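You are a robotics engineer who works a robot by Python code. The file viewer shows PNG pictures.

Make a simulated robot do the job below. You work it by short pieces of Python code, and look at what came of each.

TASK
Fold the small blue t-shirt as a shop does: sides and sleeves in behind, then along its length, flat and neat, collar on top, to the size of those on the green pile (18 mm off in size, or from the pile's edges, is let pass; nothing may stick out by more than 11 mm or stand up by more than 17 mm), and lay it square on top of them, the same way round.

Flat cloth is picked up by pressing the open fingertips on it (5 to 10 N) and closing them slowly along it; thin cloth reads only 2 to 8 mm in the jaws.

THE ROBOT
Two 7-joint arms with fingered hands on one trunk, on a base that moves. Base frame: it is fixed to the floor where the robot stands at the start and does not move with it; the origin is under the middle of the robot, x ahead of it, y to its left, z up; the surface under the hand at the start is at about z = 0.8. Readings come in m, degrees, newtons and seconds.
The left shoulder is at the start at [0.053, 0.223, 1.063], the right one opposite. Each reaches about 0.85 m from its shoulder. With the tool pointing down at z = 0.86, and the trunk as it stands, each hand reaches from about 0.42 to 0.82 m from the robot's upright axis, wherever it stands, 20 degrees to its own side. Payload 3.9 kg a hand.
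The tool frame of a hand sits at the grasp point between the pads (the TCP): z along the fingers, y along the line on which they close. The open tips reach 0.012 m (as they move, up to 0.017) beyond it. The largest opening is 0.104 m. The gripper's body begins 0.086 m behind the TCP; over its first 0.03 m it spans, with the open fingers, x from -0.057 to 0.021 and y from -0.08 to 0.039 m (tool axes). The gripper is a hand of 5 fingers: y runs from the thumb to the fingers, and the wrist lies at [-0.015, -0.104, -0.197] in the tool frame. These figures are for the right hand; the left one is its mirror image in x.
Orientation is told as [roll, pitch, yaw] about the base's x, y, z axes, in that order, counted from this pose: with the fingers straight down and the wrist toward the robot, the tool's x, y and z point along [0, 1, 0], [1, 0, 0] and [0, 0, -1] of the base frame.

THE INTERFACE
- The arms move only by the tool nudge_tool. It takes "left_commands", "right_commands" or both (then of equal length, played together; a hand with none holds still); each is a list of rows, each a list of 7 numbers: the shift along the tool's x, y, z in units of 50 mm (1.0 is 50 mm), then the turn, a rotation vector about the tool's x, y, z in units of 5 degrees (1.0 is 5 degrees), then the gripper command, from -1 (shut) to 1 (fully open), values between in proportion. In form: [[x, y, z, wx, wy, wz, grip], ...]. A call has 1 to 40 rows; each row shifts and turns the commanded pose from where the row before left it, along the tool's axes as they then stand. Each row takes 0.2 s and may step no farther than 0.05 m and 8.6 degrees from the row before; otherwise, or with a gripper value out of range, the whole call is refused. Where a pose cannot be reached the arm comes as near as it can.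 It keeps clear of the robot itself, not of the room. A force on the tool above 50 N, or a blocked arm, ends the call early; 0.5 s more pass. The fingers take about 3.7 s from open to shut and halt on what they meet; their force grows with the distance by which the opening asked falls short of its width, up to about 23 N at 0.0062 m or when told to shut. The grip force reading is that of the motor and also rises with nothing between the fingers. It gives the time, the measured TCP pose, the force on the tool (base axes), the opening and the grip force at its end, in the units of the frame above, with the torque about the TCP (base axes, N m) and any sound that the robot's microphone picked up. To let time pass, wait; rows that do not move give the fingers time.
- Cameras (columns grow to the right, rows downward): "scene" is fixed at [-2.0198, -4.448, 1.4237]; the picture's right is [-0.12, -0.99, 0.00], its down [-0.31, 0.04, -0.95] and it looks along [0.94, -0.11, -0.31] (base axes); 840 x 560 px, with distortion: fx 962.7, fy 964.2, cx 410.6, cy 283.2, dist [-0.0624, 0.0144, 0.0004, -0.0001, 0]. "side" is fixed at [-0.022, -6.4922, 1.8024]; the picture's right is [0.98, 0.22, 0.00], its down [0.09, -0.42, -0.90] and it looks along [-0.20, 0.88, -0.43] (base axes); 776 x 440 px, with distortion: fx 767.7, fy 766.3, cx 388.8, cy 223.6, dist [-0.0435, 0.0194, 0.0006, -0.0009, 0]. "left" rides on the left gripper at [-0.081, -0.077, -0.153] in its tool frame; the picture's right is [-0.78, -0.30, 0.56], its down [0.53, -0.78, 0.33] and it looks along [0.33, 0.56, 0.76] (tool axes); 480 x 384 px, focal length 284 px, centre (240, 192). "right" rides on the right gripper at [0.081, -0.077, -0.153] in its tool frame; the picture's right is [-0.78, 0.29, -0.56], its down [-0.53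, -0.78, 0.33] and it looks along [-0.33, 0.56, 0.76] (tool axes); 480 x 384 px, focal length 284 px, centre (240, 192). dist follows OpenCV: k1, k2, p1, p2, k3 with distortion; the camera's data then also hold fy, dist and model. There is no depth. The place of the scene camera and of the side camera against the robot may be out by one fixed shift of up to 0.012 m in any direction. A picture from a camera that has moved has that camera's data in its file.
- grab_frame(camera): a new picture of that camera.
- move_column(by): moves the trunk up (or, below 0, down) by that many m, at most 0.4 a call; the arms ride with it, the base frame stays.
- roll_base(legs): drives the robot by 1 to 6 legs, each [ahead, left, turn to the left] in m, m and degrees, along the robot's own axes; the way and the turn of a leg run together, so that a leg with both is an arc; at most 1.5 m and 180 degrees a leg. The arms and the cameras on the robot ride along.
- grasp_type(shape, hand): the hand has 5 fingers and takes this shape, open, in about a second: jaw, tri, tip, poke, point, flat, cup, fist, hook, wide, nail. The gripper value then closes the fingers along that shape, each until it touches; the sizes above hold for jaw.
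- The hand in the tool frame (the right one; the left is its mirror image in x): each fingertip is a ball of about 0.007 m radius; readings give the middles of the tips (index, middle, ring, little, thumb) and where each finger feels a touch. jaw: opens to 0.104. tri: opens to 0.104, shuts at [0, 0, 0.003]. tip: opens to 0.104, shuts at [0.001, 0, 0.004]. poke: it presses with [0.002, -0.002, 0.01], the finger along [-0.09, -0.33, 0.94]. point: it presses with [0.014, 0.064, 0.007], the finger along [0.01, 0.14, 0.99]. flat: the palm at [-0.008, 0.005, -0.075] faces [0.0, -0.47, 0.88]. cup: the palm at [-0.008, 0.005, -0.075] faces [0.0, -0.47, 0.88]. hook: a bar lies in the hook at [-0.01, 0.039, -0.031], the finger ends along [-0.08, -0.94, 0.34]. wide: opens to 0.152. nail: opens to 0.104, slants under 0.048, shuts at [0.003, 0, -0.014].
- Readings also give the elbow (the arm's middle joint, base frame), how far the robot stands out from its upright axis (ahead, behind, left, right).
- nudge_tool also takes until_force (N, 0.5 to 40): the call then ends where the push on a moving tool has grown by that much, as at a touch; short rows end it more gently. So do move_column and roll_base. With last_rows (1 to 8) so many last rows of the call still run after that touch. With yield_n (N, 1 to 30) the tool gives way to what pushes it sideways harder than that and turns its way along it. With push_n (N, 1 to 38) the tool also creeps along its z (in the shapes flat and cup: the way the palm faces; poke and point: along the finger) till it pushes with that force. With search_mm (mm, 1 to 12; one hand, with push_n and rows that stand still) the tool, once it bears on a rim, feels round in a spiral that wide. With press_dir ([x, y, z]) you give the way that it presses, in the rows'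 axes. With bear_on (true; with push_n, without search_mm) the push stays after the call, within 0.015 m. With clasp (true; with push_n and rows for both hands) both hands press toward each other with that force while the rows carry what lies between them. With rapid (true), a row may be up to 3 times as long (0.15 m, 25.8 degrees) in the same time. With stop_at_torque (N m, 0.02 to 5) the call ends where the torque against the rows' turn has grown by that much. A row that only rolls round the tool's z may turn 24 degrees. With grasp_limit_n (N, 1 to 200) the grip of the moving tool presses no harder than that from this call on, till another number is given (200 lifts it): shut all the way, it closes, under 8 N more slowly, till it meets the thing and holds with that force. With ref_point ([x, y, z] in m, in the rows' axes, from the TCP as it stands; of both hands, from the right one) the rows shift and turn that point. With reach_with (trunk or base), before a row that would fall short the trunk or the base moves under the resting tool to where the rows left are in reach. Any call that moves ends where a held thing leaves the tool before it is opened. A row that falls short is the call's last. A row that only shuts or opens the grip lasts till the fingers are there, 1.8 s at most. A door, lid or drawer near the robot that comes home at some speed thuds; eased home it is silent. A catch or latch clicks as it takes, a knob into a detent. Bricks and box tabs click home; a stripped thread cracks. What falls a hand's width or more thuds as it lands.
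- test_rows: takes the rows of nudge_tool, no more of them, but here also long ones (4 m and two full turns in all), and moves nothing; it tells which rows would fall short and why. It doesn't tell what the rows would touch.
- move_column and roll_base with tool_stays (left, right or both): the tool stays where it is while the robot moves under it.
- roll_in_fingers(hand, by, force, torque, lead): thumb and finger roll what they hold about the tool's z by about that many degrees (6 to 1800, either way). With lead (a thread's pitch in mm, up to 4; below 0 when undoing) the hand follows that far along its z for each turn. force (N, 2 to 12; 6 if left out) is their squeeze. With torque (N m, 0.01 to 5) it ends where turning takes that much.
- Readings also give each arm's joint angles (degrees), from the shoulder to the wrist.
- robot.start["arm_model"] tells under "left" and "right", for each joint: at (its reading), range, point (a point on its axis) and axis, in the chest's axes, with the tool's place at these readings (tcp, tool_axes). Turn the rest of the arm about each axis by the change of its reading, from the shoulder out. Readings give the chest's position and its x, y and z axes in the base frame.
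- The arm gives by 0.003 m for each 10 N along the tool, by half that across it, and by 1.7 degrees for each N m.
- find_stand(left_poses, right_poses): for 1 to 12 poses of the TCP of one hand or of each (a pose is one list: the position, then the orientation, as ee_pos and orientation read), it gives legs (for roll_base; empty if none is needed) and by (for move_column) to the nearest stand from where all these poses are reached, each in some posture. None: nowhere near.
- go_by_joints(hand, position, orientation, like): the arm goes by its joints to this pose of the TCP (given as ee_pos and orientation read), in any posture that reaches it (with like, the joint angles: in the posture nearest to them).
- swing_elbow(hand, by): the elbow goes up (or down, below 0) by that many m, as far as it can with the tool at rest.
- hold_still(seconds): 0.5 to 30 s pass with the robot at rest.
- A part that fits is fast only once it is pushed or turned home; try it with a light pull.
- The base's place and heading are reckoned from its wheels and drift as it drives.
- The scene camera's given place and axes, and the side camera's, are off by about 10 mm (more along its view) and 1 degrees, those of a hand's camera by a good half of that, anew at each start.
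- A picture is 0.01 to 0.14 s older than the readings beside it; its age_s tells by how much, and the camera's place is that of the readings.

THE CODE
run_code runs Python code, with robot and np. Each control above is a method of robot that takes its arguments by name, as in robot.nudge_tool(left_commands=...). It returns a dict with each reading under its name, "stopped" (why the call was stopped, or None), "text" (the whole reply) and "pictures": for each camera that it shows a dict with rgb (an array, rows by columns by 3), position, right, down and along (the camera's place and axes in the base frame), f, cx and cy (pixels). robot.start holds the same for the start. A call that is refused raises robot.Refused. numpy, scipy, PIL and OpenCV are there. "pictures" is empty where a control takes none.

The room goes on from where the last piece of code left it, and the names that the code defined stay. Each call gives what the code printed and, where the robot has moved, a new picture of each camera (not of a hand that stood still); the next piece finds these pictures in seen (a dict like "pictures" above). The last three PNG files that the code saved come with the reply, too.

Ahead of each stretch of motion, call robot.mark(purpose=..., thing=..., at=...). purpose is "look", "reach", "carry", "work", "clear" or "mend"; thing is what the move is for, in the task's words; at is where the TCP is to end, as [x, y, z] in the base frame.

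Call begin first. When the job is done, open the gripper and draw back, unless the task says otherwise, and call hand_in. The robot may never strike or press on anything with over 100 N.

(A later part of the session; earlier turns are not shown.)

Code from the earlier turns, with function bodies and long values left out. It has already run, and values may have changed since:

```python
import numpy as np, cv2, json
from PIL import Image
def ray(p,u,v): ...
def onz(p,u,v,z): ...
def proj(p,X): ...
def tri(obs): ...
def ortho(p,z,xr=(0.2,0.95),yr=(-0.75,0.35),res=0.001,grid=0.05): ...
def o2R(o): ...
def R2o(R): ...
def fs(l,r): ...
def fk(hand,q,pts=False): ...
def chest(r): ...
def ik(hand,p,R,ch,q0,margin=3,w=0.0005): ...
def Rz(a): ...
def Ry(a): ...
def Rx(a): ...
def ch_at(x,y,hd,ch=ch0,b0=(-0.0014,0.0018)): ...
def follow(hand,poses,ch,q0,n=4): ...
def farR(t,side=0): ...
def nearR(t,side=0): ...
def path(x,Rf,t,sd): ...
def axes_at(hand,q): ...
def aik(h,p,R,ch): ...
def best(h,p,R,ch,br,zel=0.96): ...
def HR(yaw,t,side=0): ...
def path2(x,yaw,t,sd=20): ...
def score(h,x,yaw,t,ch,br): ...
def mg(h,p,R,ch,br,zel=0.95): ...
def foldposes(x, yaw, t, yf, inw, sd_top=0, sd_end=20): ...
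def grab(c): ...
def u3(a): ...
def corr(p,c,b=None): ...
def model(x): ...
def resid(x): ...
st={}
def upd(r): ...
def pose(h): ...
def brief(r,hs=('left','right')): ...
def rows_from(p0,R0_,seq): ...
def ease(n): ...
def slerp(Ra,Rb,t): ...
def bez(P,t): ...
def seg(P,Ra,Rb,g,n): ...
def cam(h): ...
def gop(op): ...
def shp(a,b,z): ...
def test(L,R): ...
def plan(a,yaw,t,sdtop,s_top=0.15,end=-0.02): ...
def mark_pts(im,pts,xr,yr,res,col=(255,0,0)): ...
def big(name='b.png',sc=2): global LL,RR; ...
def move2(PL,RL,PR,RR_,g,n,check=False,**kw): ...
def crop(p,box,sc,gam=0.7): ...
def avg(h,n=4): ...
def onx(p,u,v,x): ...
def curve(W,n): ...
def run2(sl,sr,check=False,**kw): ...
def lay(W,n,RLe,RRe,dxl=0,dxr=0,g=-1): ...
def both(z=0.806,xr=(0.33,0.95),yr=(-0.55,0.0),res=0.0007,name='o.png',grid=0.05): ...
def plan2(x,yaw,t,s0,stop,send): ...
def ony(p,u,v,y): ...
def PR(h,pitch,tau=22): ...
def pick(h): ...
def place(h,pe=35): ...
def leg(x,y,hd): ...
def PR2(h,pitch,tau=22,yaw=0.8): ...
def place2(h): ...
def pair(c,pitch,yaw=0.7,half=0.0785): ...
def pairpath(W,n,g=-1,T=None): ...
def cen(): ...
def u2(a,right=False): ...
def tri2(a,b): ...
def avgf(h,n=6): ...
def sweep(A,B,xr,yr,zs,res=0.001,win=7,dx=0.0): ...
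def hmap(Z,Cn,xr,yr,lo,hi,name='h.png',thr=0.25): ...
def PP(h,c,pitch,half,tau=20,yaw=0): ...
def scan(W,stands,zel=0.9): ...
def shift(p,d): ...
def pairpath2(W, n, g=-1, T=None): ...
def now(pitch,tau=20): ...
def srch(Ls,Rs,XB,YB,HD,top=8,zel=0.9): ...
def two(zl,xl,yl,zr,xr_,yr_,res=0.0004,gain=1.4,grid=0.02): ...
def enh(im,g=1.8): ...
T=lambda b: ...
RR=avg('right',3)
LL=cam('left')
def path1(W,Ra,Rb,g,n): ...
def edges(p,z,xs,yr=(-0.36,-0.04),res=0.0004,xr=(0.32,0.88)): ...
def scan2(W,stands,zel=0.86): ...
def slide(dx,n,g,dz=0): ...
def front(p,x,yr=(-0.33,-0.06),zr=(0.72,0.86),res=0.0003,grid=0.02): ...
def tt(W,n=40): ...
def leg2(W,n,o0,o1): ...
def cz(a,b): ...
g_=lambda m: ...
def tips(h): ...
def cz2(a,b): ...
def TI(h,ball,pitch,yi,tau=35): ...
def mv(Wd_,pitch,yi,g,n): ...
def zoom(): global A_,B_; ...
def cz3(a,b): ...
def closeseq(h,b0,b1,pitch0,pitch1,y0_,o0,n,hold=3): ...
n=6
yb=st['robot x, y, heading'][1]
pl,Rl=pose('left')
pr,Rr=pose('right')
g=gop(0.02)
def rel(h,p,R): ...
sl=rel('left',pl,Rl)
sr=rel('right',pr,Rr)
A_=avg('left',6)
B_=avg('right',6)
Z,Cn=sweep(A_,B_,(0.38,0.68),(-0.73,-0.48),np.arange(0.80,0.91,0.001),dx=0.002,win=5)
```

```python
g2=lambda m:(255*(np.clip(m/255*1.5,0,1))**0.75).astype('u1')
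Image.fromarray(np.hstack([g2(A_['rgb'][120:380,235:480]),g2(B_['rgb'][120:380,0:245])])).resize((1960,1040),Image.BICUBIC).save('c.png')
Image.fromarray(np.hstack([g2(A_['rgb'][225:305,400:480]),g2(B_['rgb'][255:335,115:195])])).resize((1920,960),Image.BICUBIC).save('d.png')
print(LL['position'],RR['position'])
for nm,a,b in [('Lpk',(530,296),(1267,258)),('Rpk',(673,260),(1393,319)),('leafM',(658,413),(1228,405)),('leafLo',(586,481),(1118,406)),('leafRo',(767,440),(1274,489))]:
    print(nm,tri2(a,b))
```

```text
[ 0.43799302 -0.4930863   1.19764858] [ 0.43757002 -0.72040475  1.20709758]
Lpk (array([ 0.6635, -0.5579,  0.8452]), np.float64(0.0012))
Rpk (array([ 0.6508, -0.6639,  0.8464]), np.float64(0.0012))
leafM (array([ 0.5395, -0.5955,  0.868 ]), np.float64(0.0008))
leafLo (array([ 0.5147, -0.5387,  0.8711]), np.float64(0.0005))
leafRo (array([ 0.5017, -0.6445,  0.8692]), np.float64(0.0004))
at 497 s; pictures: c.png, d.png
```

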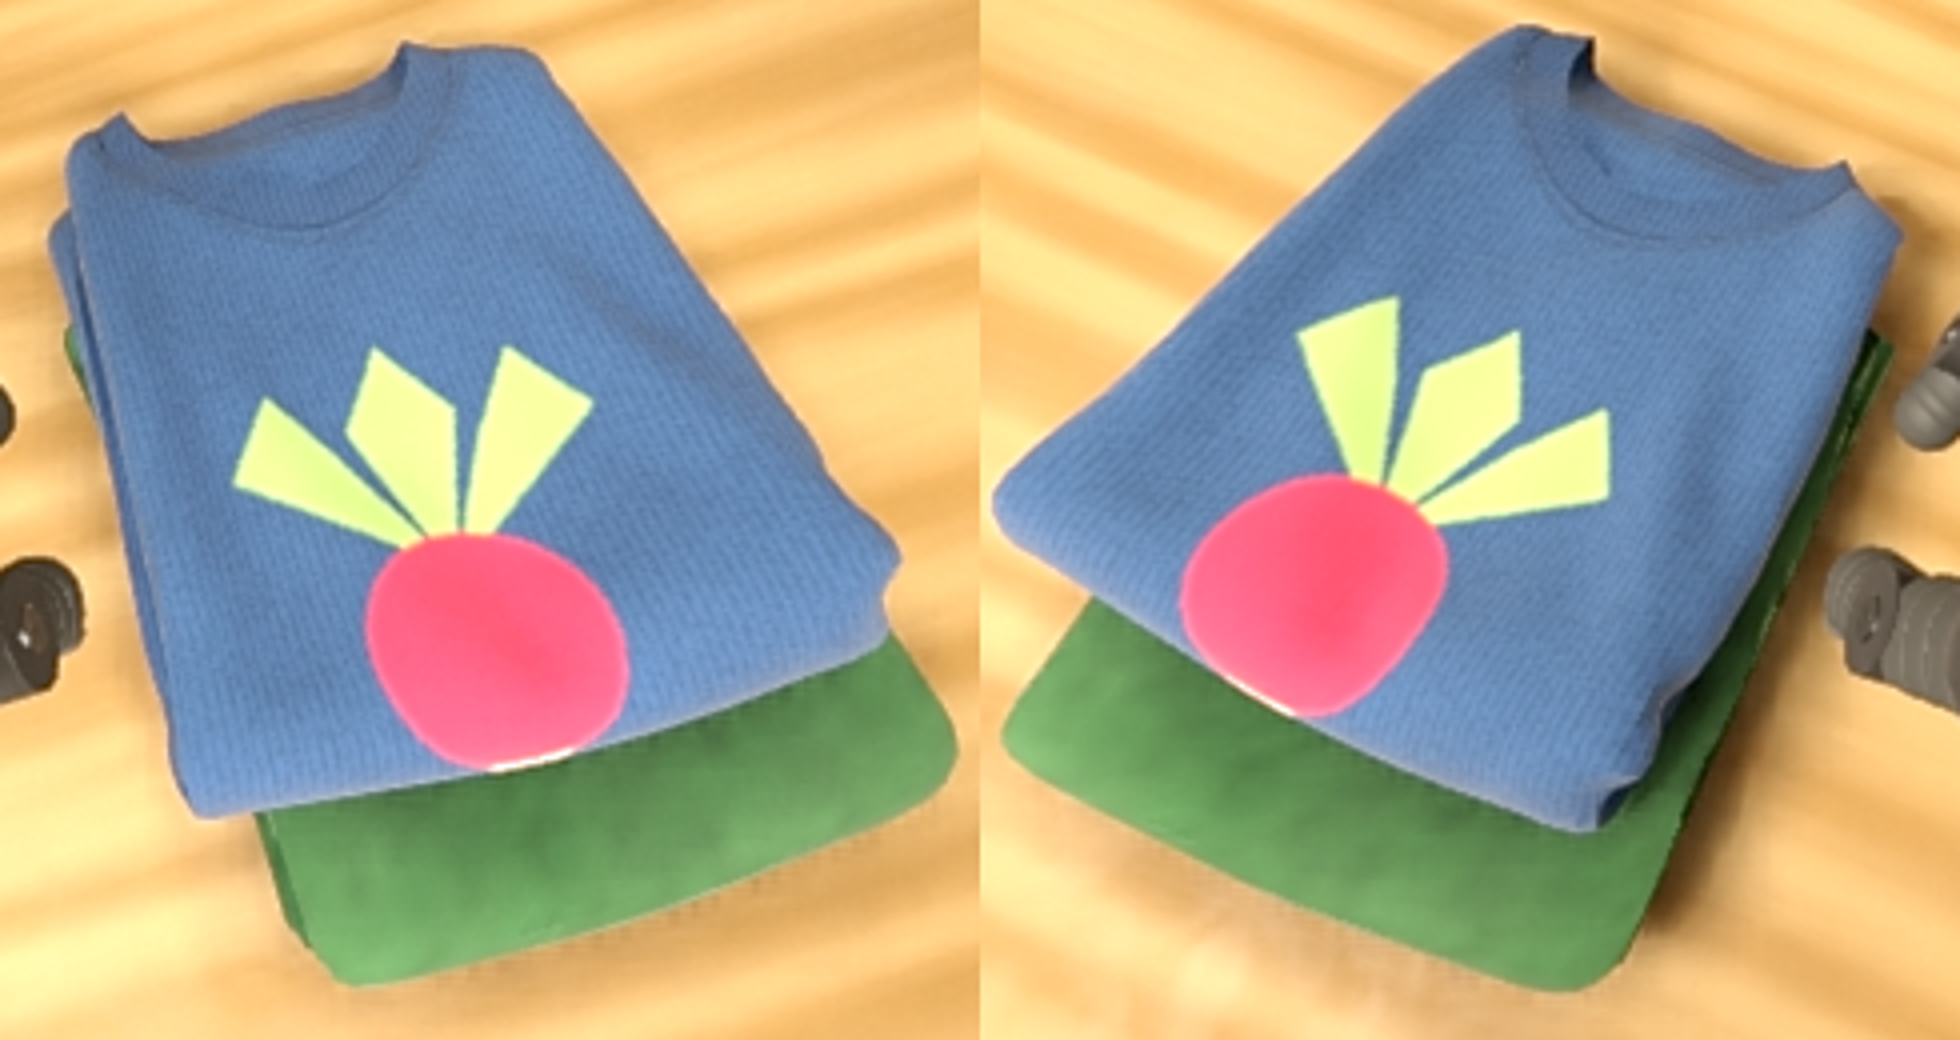

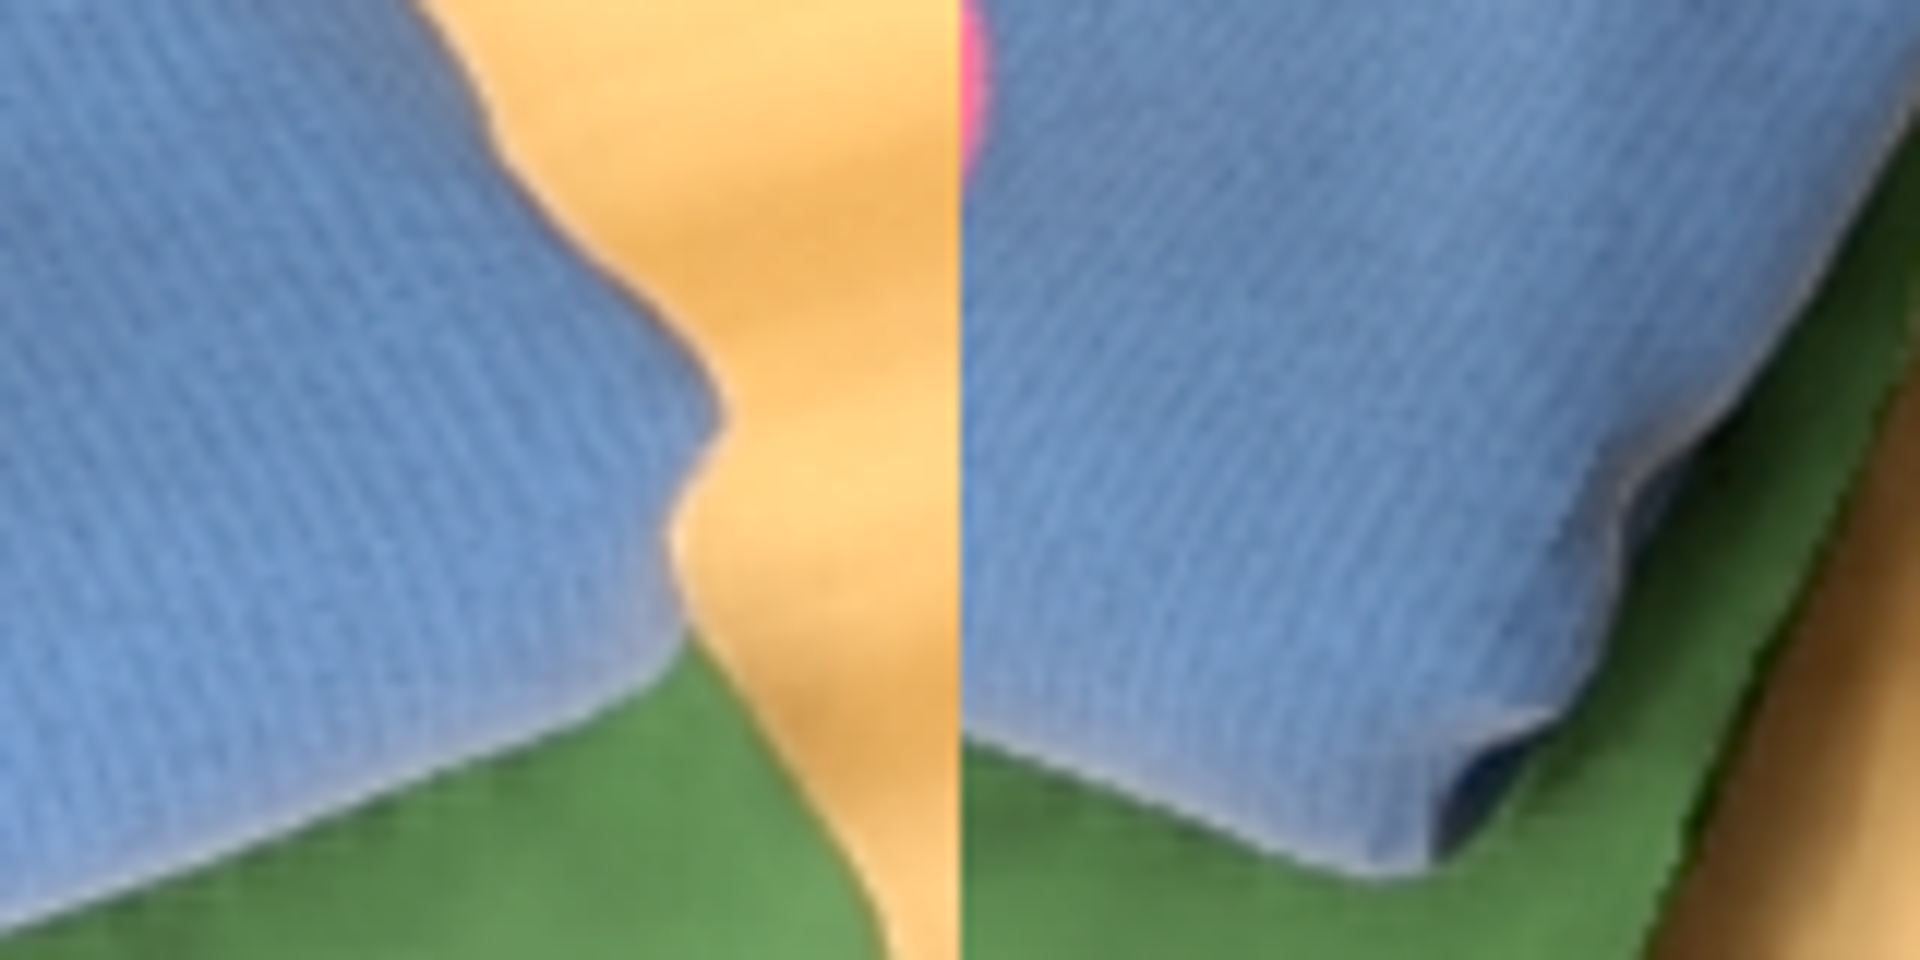

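```python
g=gop(0.012)
Rl1=Rz(-6)@PR('left',-6,27);Rr1=Rz(-6)@PR('right',-6,27)
Rl2=PR('left',-6,27);Rr2=PR('right',-6,27)
pl,Rl=pose('left');pr,Rr=pose('right')
PL=np.array([0.454,-0.528,0.905]);PQ=np.array([0.442,-0.668,0.905])
sl=path1([pl,[0.465,-0.515,0.96],PL],Rl,Rl1,g,10);sr=path1([pr,[0.455,-0.685,0.96],PQ],Rr,Rr1,g,10)
tl=sl+[(PL-[0,0,0.048],Rl1,g),(np.array([0.405,-0.542,0.857]),Rl2,g)];tr=sr+[(PQ-[0,0,0.048],Rr1,g),(np.array([0.408,-0.682,0.857]),Rr2,g)]
print(test(tl,tr))
```

```text
every row is in reach
at 497 s; pictures: scene, side
```

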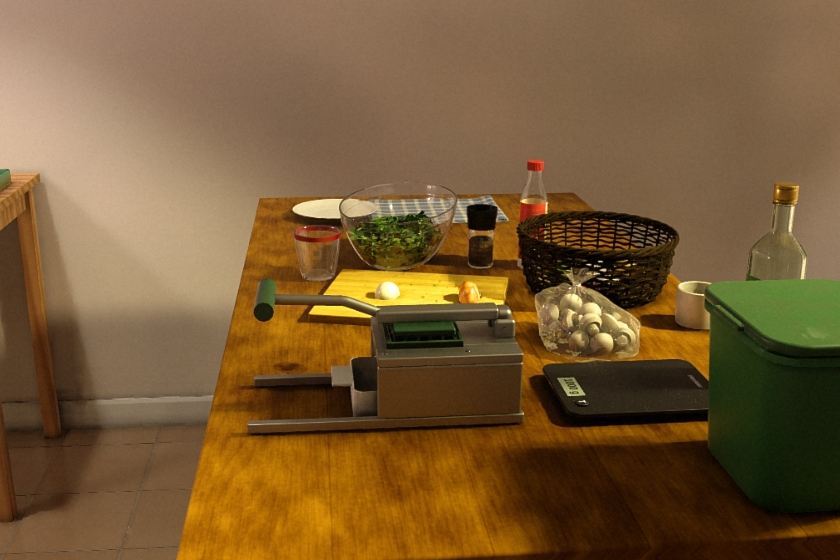

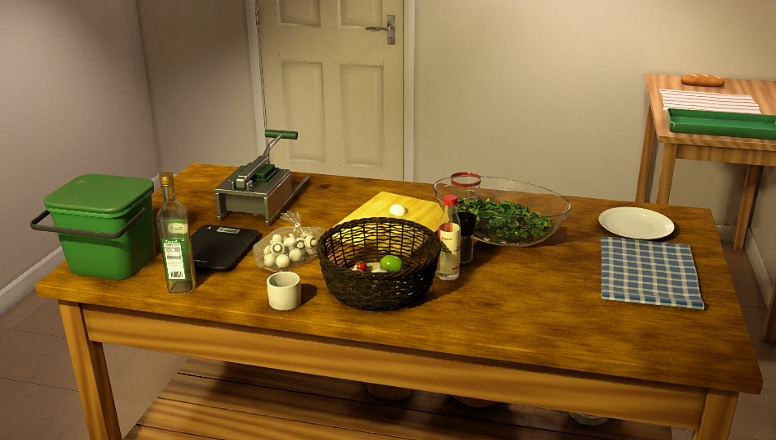

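```python
robot.mark(purpose='reach',thing='fold of the blue t-shirt',at=[0.448,-0.598,0.858])
r=run2(sl,sr)
F0={h:np.array(st[h+'_contact_force']) for h in('left','right')}
def vmove(dl,dr,n,g,**kw):
    out=[]
    for h,d in(('left',dl),('right',dr)):
        p,R=pose(h);out.append([[*map(float,R.T@np.array(d)/n/0.05),0,0,0,g]]*n)
    r=robot.nudge_tool(left_commands=out[0],right_commands=out[1],**kw);brief(r);return r
robot.mark(purpose='work',thing='fold of the blue t-shirt',at=[0.448,-0.598,0.855])
r=vmove([0,0,-0.052],[0,0,-0.052],13,g,until_force=4)
for h in('left','right'): print(h,np.array(st[h+'_contact_force'])-F0[h],tips(h))
big();two(0.86,(0.35,0.72),(-0.76,-0.45),0.86,(0.35,0.72),(-0.76,-0.45),res=0.0004)
```

```text
t 500.2 stopped None
  left [0.454, -0.5284, 0.9053] [-26.8, 6.0, -6.0] F [0.8, -0.5, -0.7] op 0.0135 gf 0.0 q [85.8, 51.9, -70.6, 128.0, 67.1, -69.3, 80.6] el [0.279, -0.138, 1.023]
  right [0.4418, -0.6677, 0.9053] [27.2, 6.1, -6.2] F [0.1, -1.1, -1.0] op 0.0116 gf 0.0 q [95.5, 48.0, -81.8, 133.9, 58.7, -74.6, 105.9] el [0.303, -1.06, 1.054]
  | left joints allow a turn about the tool's z of: [230.0, -110.0]
  | right joints allow a turn about the tool's z of: [80.0, -50.0]
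t 503.4 stopped stopped in row 13 (left hand): the force on the tool changed by as much as was asked; the commanded pose now lies on the row's line, as far along as the tool got
  left [0.4545, -0.5278, 0.8611] [-26.9, 5.9, -6.0] F [1.1, -0.9, 2.8] op 0.0086 gf 0.0 q [81.0, 52.7, -74.7, 127.7, 59.9, -64.1, 81.1] el [0.272, -0.135, 1.005]
  right [0.4414, -0.6675, 0.8619] [27.3, 6.1, -6.2] F [-0.7, -1.1, 2.1] op 0.0101 gf 0.0 q [89.0, 48.2, -84.8, 133.8, 49.9, -71.8, 106.8] el [0.2989, -1.061, 1.027]
  | left joints allow a turn about the tool's z of: [230.0, -110.0]
  | right joints allow a turn about the tool's z of: [80.0, -50.0]
  | stopped in row 13 (left hand): the force on the tool changed by as much as was asked; the commanded pose now lies on the row's line, as far along as the tool got
left [ 0.3 -0.4  3.5] [array([ 0.4652, -0.5315,  0.8567]), array([ 0.4397, -0.528 ,  0.8598])]
right [-0.8  0.   3.1] [array([ 0.4531, -0.6655,  0.8578]), array([ 0.427 , -0.6643,  0.8608])]
at 504 s; pictures: scene, right, left, side, b.png, o.png
```

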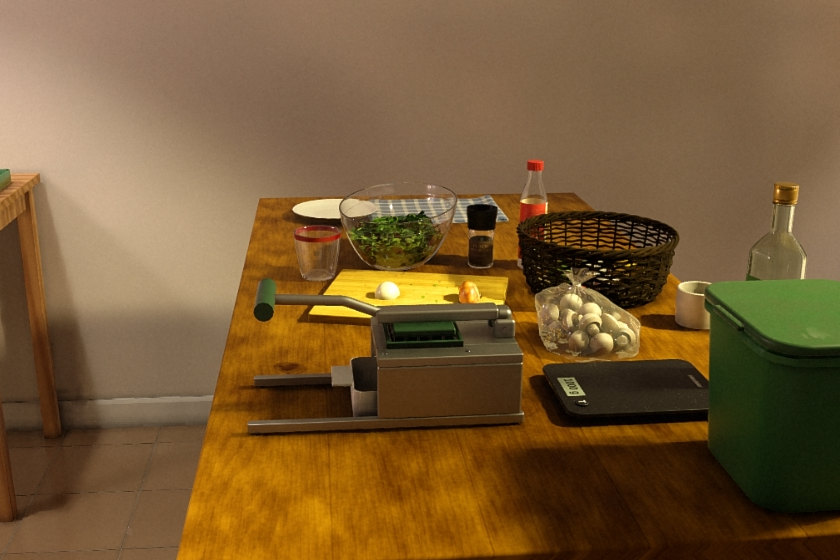

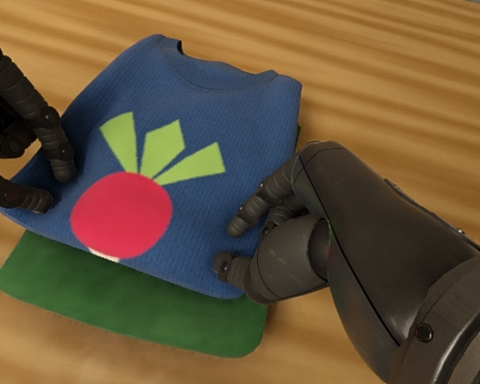

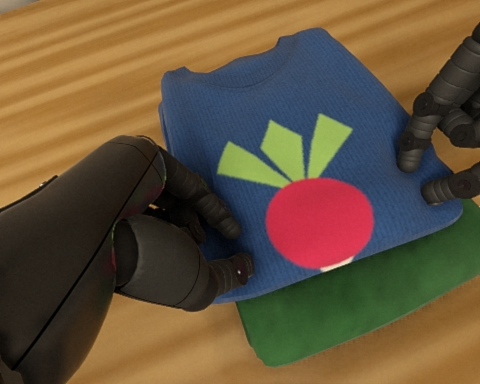

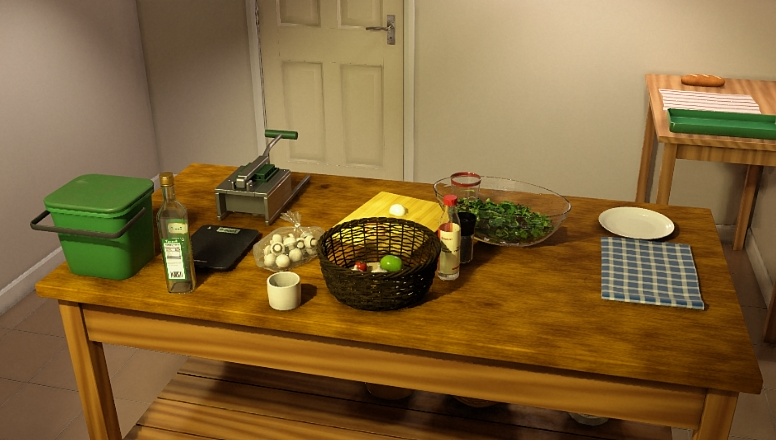

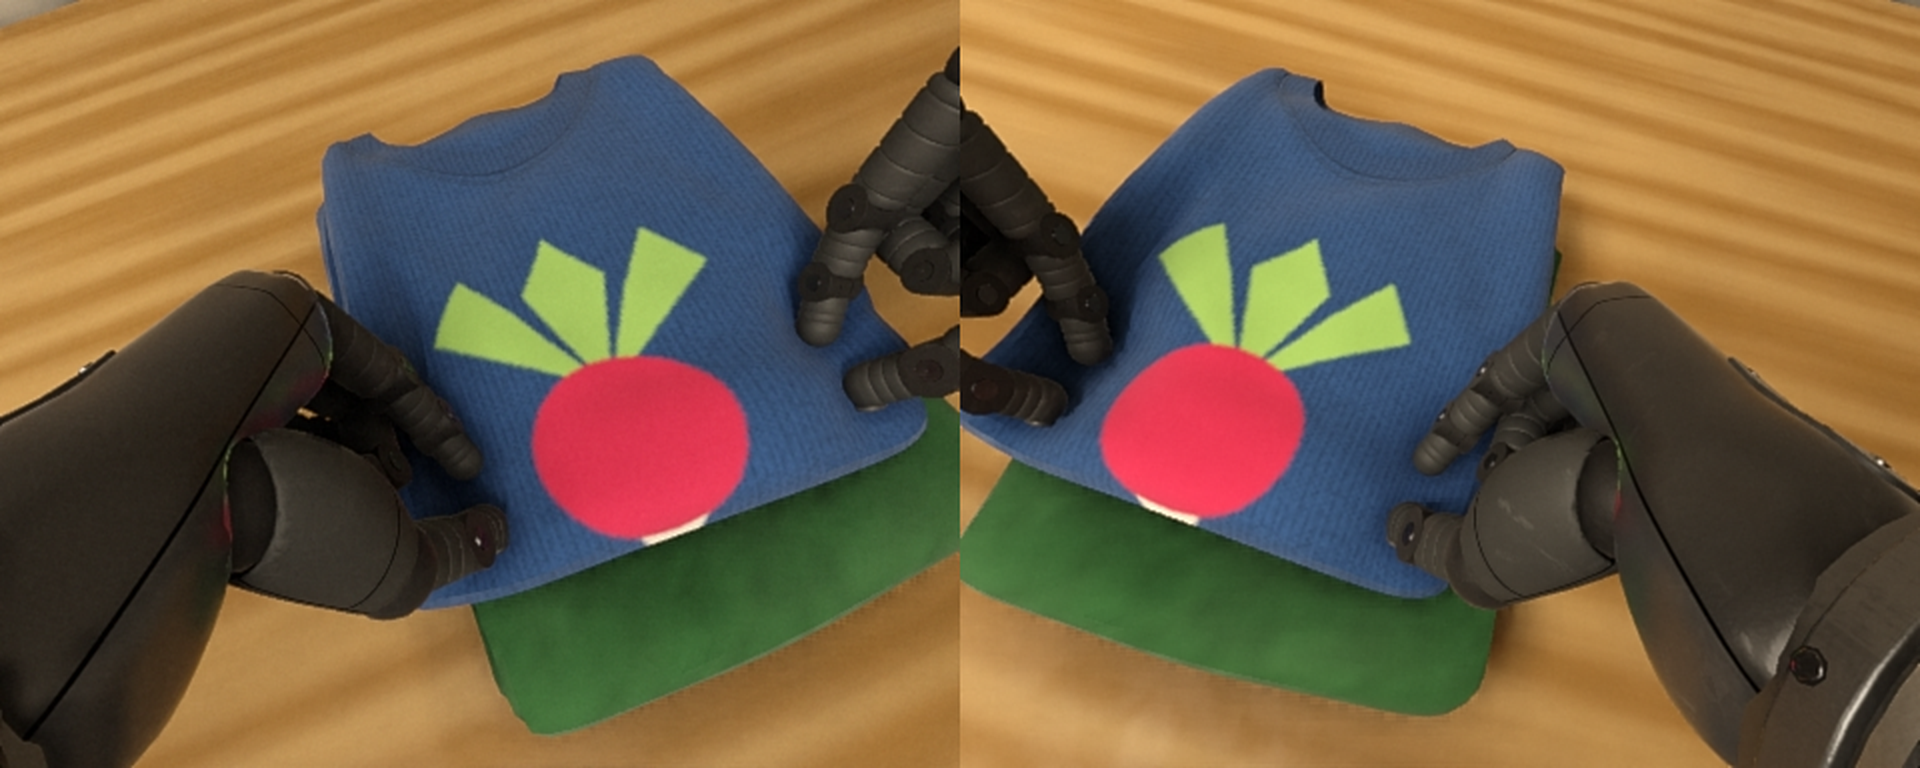

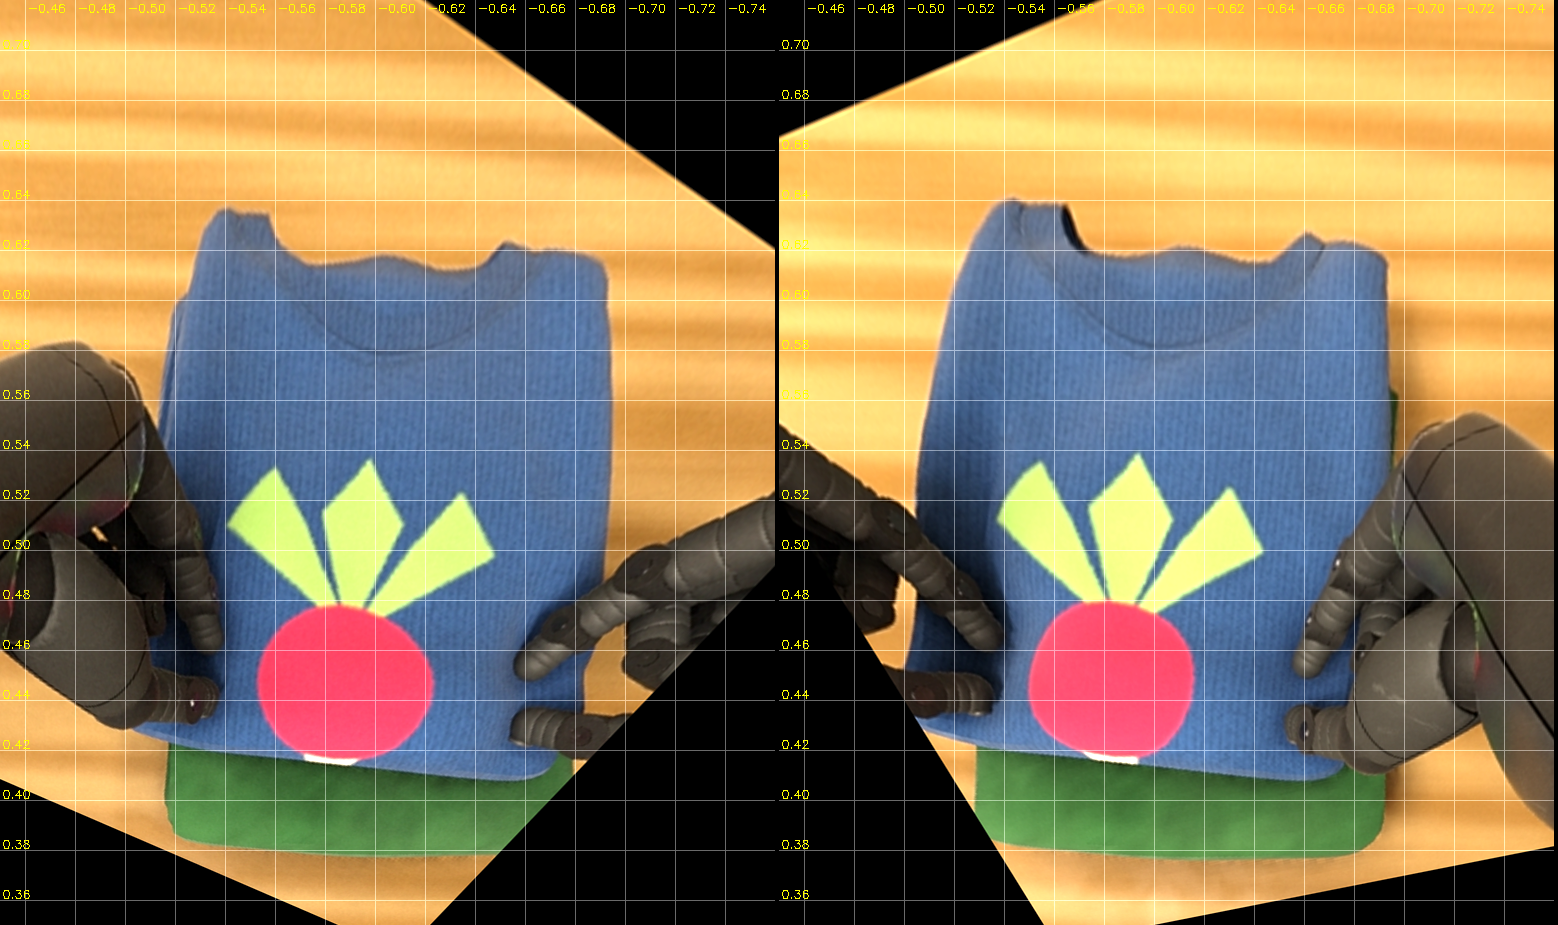

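```python
L0,R0=LL,RR
def smove(dl,dr,yaw,n,g,**kw):
    out=[]
    for h,d in(('left',dl),('right',dr)):
        p,R=pose(h);out.append(rows_from(p,R,[(p+np.array(d)*t,Rz(yaw*t)@R,g) for t in ease(n)]))
    r=robot.nudge_tool(left_commands=out[0],right_commands=out[1],**kw);brief(r);return r
robot.mark(purpose='work',thing='folded blue t-shirt, square on the pile',at=[0.436,-0.602,0.861])
r=smove([-0.0147,-0.0042,-0.0005],[-0.0102,-0.0042,-0.0005],1.8,5,g)
for h in('left','right'): print(h,np.array(st[h+'_contact_force'])-F0[h])
big();two(0.86,(0.35,0.72),(-0.76,-0.45),0.86,(0.35,0.72),(-0.76,-0.45),res=0.0004)
```

```text
t 506.0 stopped None
  left [0.4395, -0.5321, 0.8601] [-26.9, 6.1, -4.7] F [1.9, -0.2, 1.2] op 0.0123 gf 8.6 q [80.4, 52.5, -74.7, 131.2, 57.5, -66.6, 85.8] el [0.272, -0.136, 1.002]
  right [0.4316, -0.6714, 0.8614] [26.9, 6.1, -4.6] F [0.4, -0.3, 1.3] op 0.008 gf 1.3 q [88.9, 49.7, -84.7, 135.5, 50.4, -71.3, 105.4] el [0.293, -1.067, 1.028]
  | left joints allow a turn about the tool's z of: [230.0, -100.0]
  | right joints allow a turn about the tool's z of: [80.0, -50.0]
left [1.1 0.3 1.9]
right [0.3 0.8 2.3]
at 506 s; pictures: scene, right, left, side, b.png, o.png
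```

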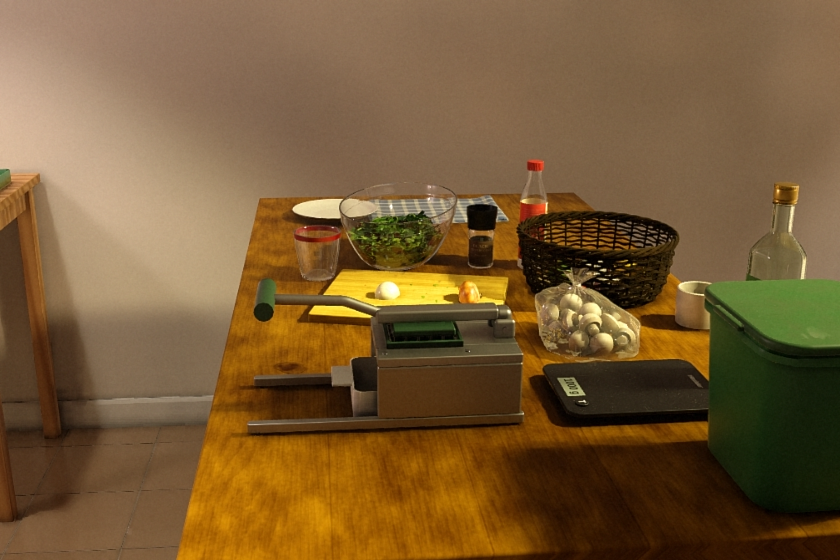

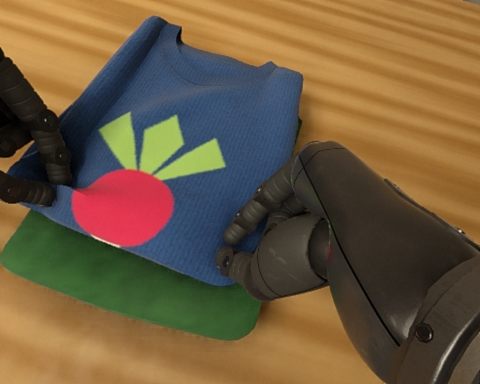

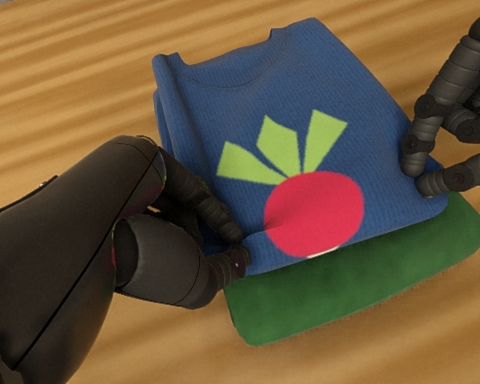

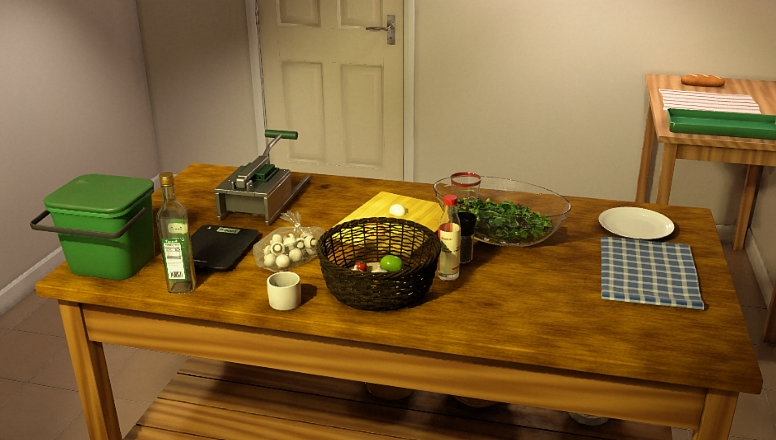

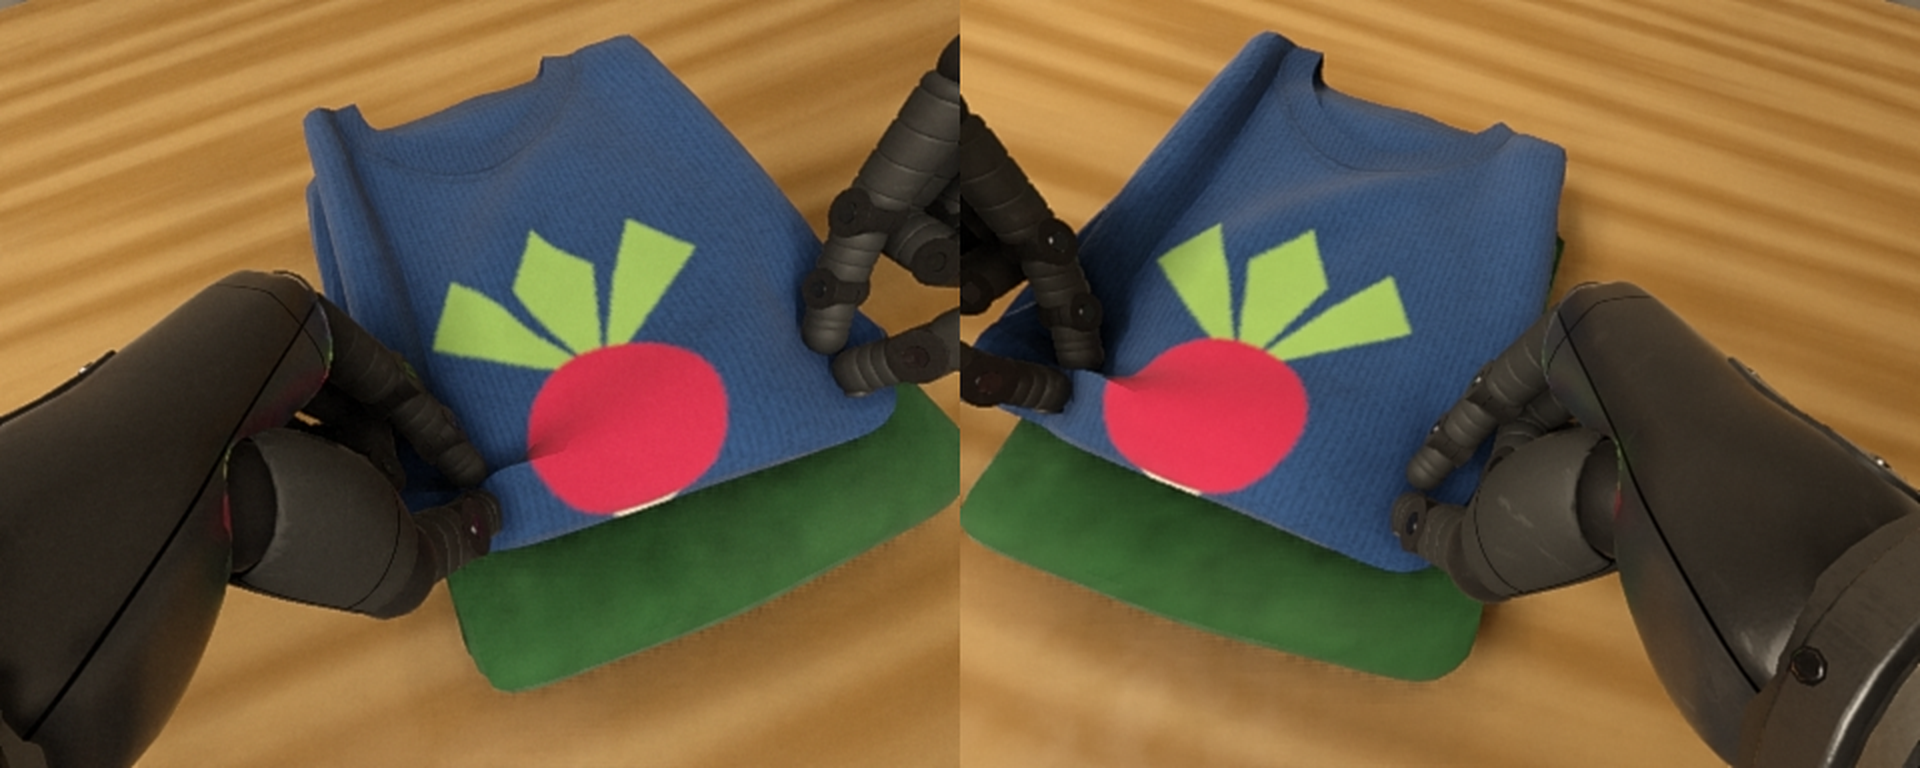

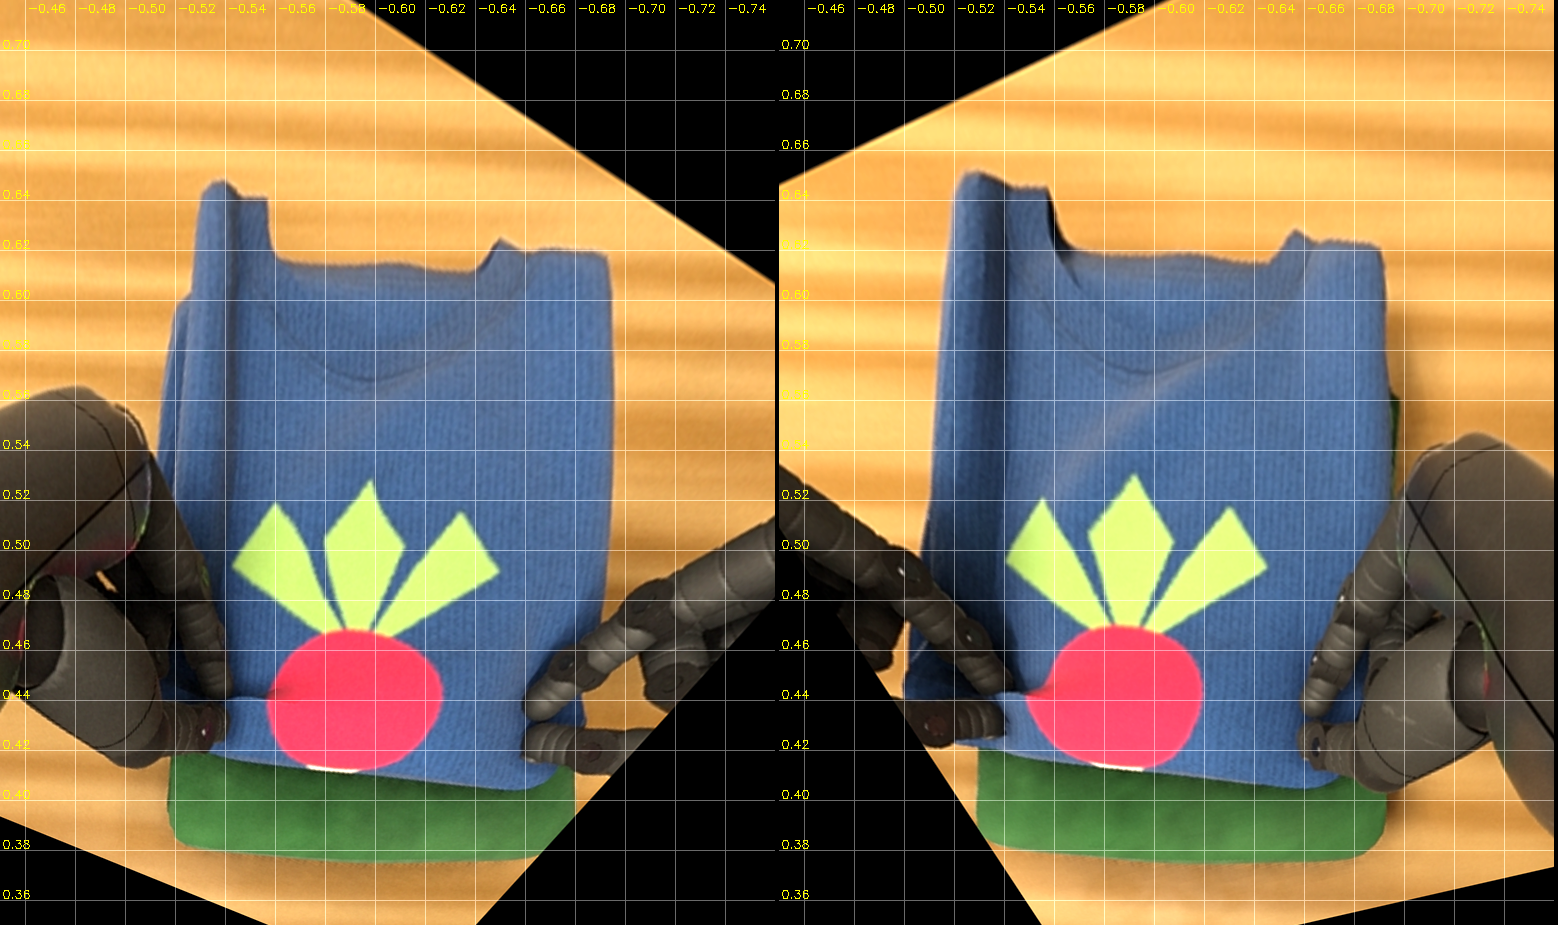

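```python
for h in('left','right'): print(h,tips(h))
robot.mark(purpose='mend',thing='top layer of the blue t-shirt',at=[0.449,-0.598,0.861])
g=gop(0.0155)
r=smove([0.0165,0.0042,0.0005],[0.011,0.0042,0.0],-1.5,6,g)
for h in('left','right'): print(h,np.array(st[h+'_contact_force'])-F0[h],tips(h))
big();two(0.86,(0.35,0.72),(-0.76,-0.45),0.86,(0.35,0.72),(-0.76,-0.45),res=0.0004)
```

```text
left [array([ 0.4469, -0.5371,  0.8569]), array([ 0.4306, -0.5331,  0.8605])]
right [array([ 0.4378, -0.6683,  0.8591]), array([ 0.4227, -0.6683,  0.8602])]
t 508.0 stopped None
  left [0.4562, -0.5276, 0.8601] [-26.8, 6.2, -6.0] F [0.3, -0.4, -0.2] op 0.012 gf 4.2 q [80.7, 52.3, -74.3, 127.2, 60.2, -64.5, 80.7] el [0.273, -0.136, 1.003]
  right [0.4421, -0.6684, 0.8611] [26.9, 6.0, -5.7] F [-1.5, -1.5, 1.0] op 0.0199 gf 10.6 q [88.8, 48.2, -84.5, 133.5, 50.2, -71.8, 105.7] el [0.299, -1.061, 1.027]
  | left joints allow a turn about the tool's z of: [230.0, -110.0]
  | right joints allow a turn about the tool's z of: [80.0, -50.0]
left [-0.5  0.1  0.5] [array([ 0.4609, -0.5301,  0.8594]), array([ 0.45  , -0.5279,  0.8608])]
right [-1.6 -0.4  2. ] [array([ 0.4574, -0.6682,  0.8565]), array([ 0.4255, -0.6654,  0.8597])]
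at 509 s; pictures: scene, right, left, side, b.png, o.png
```

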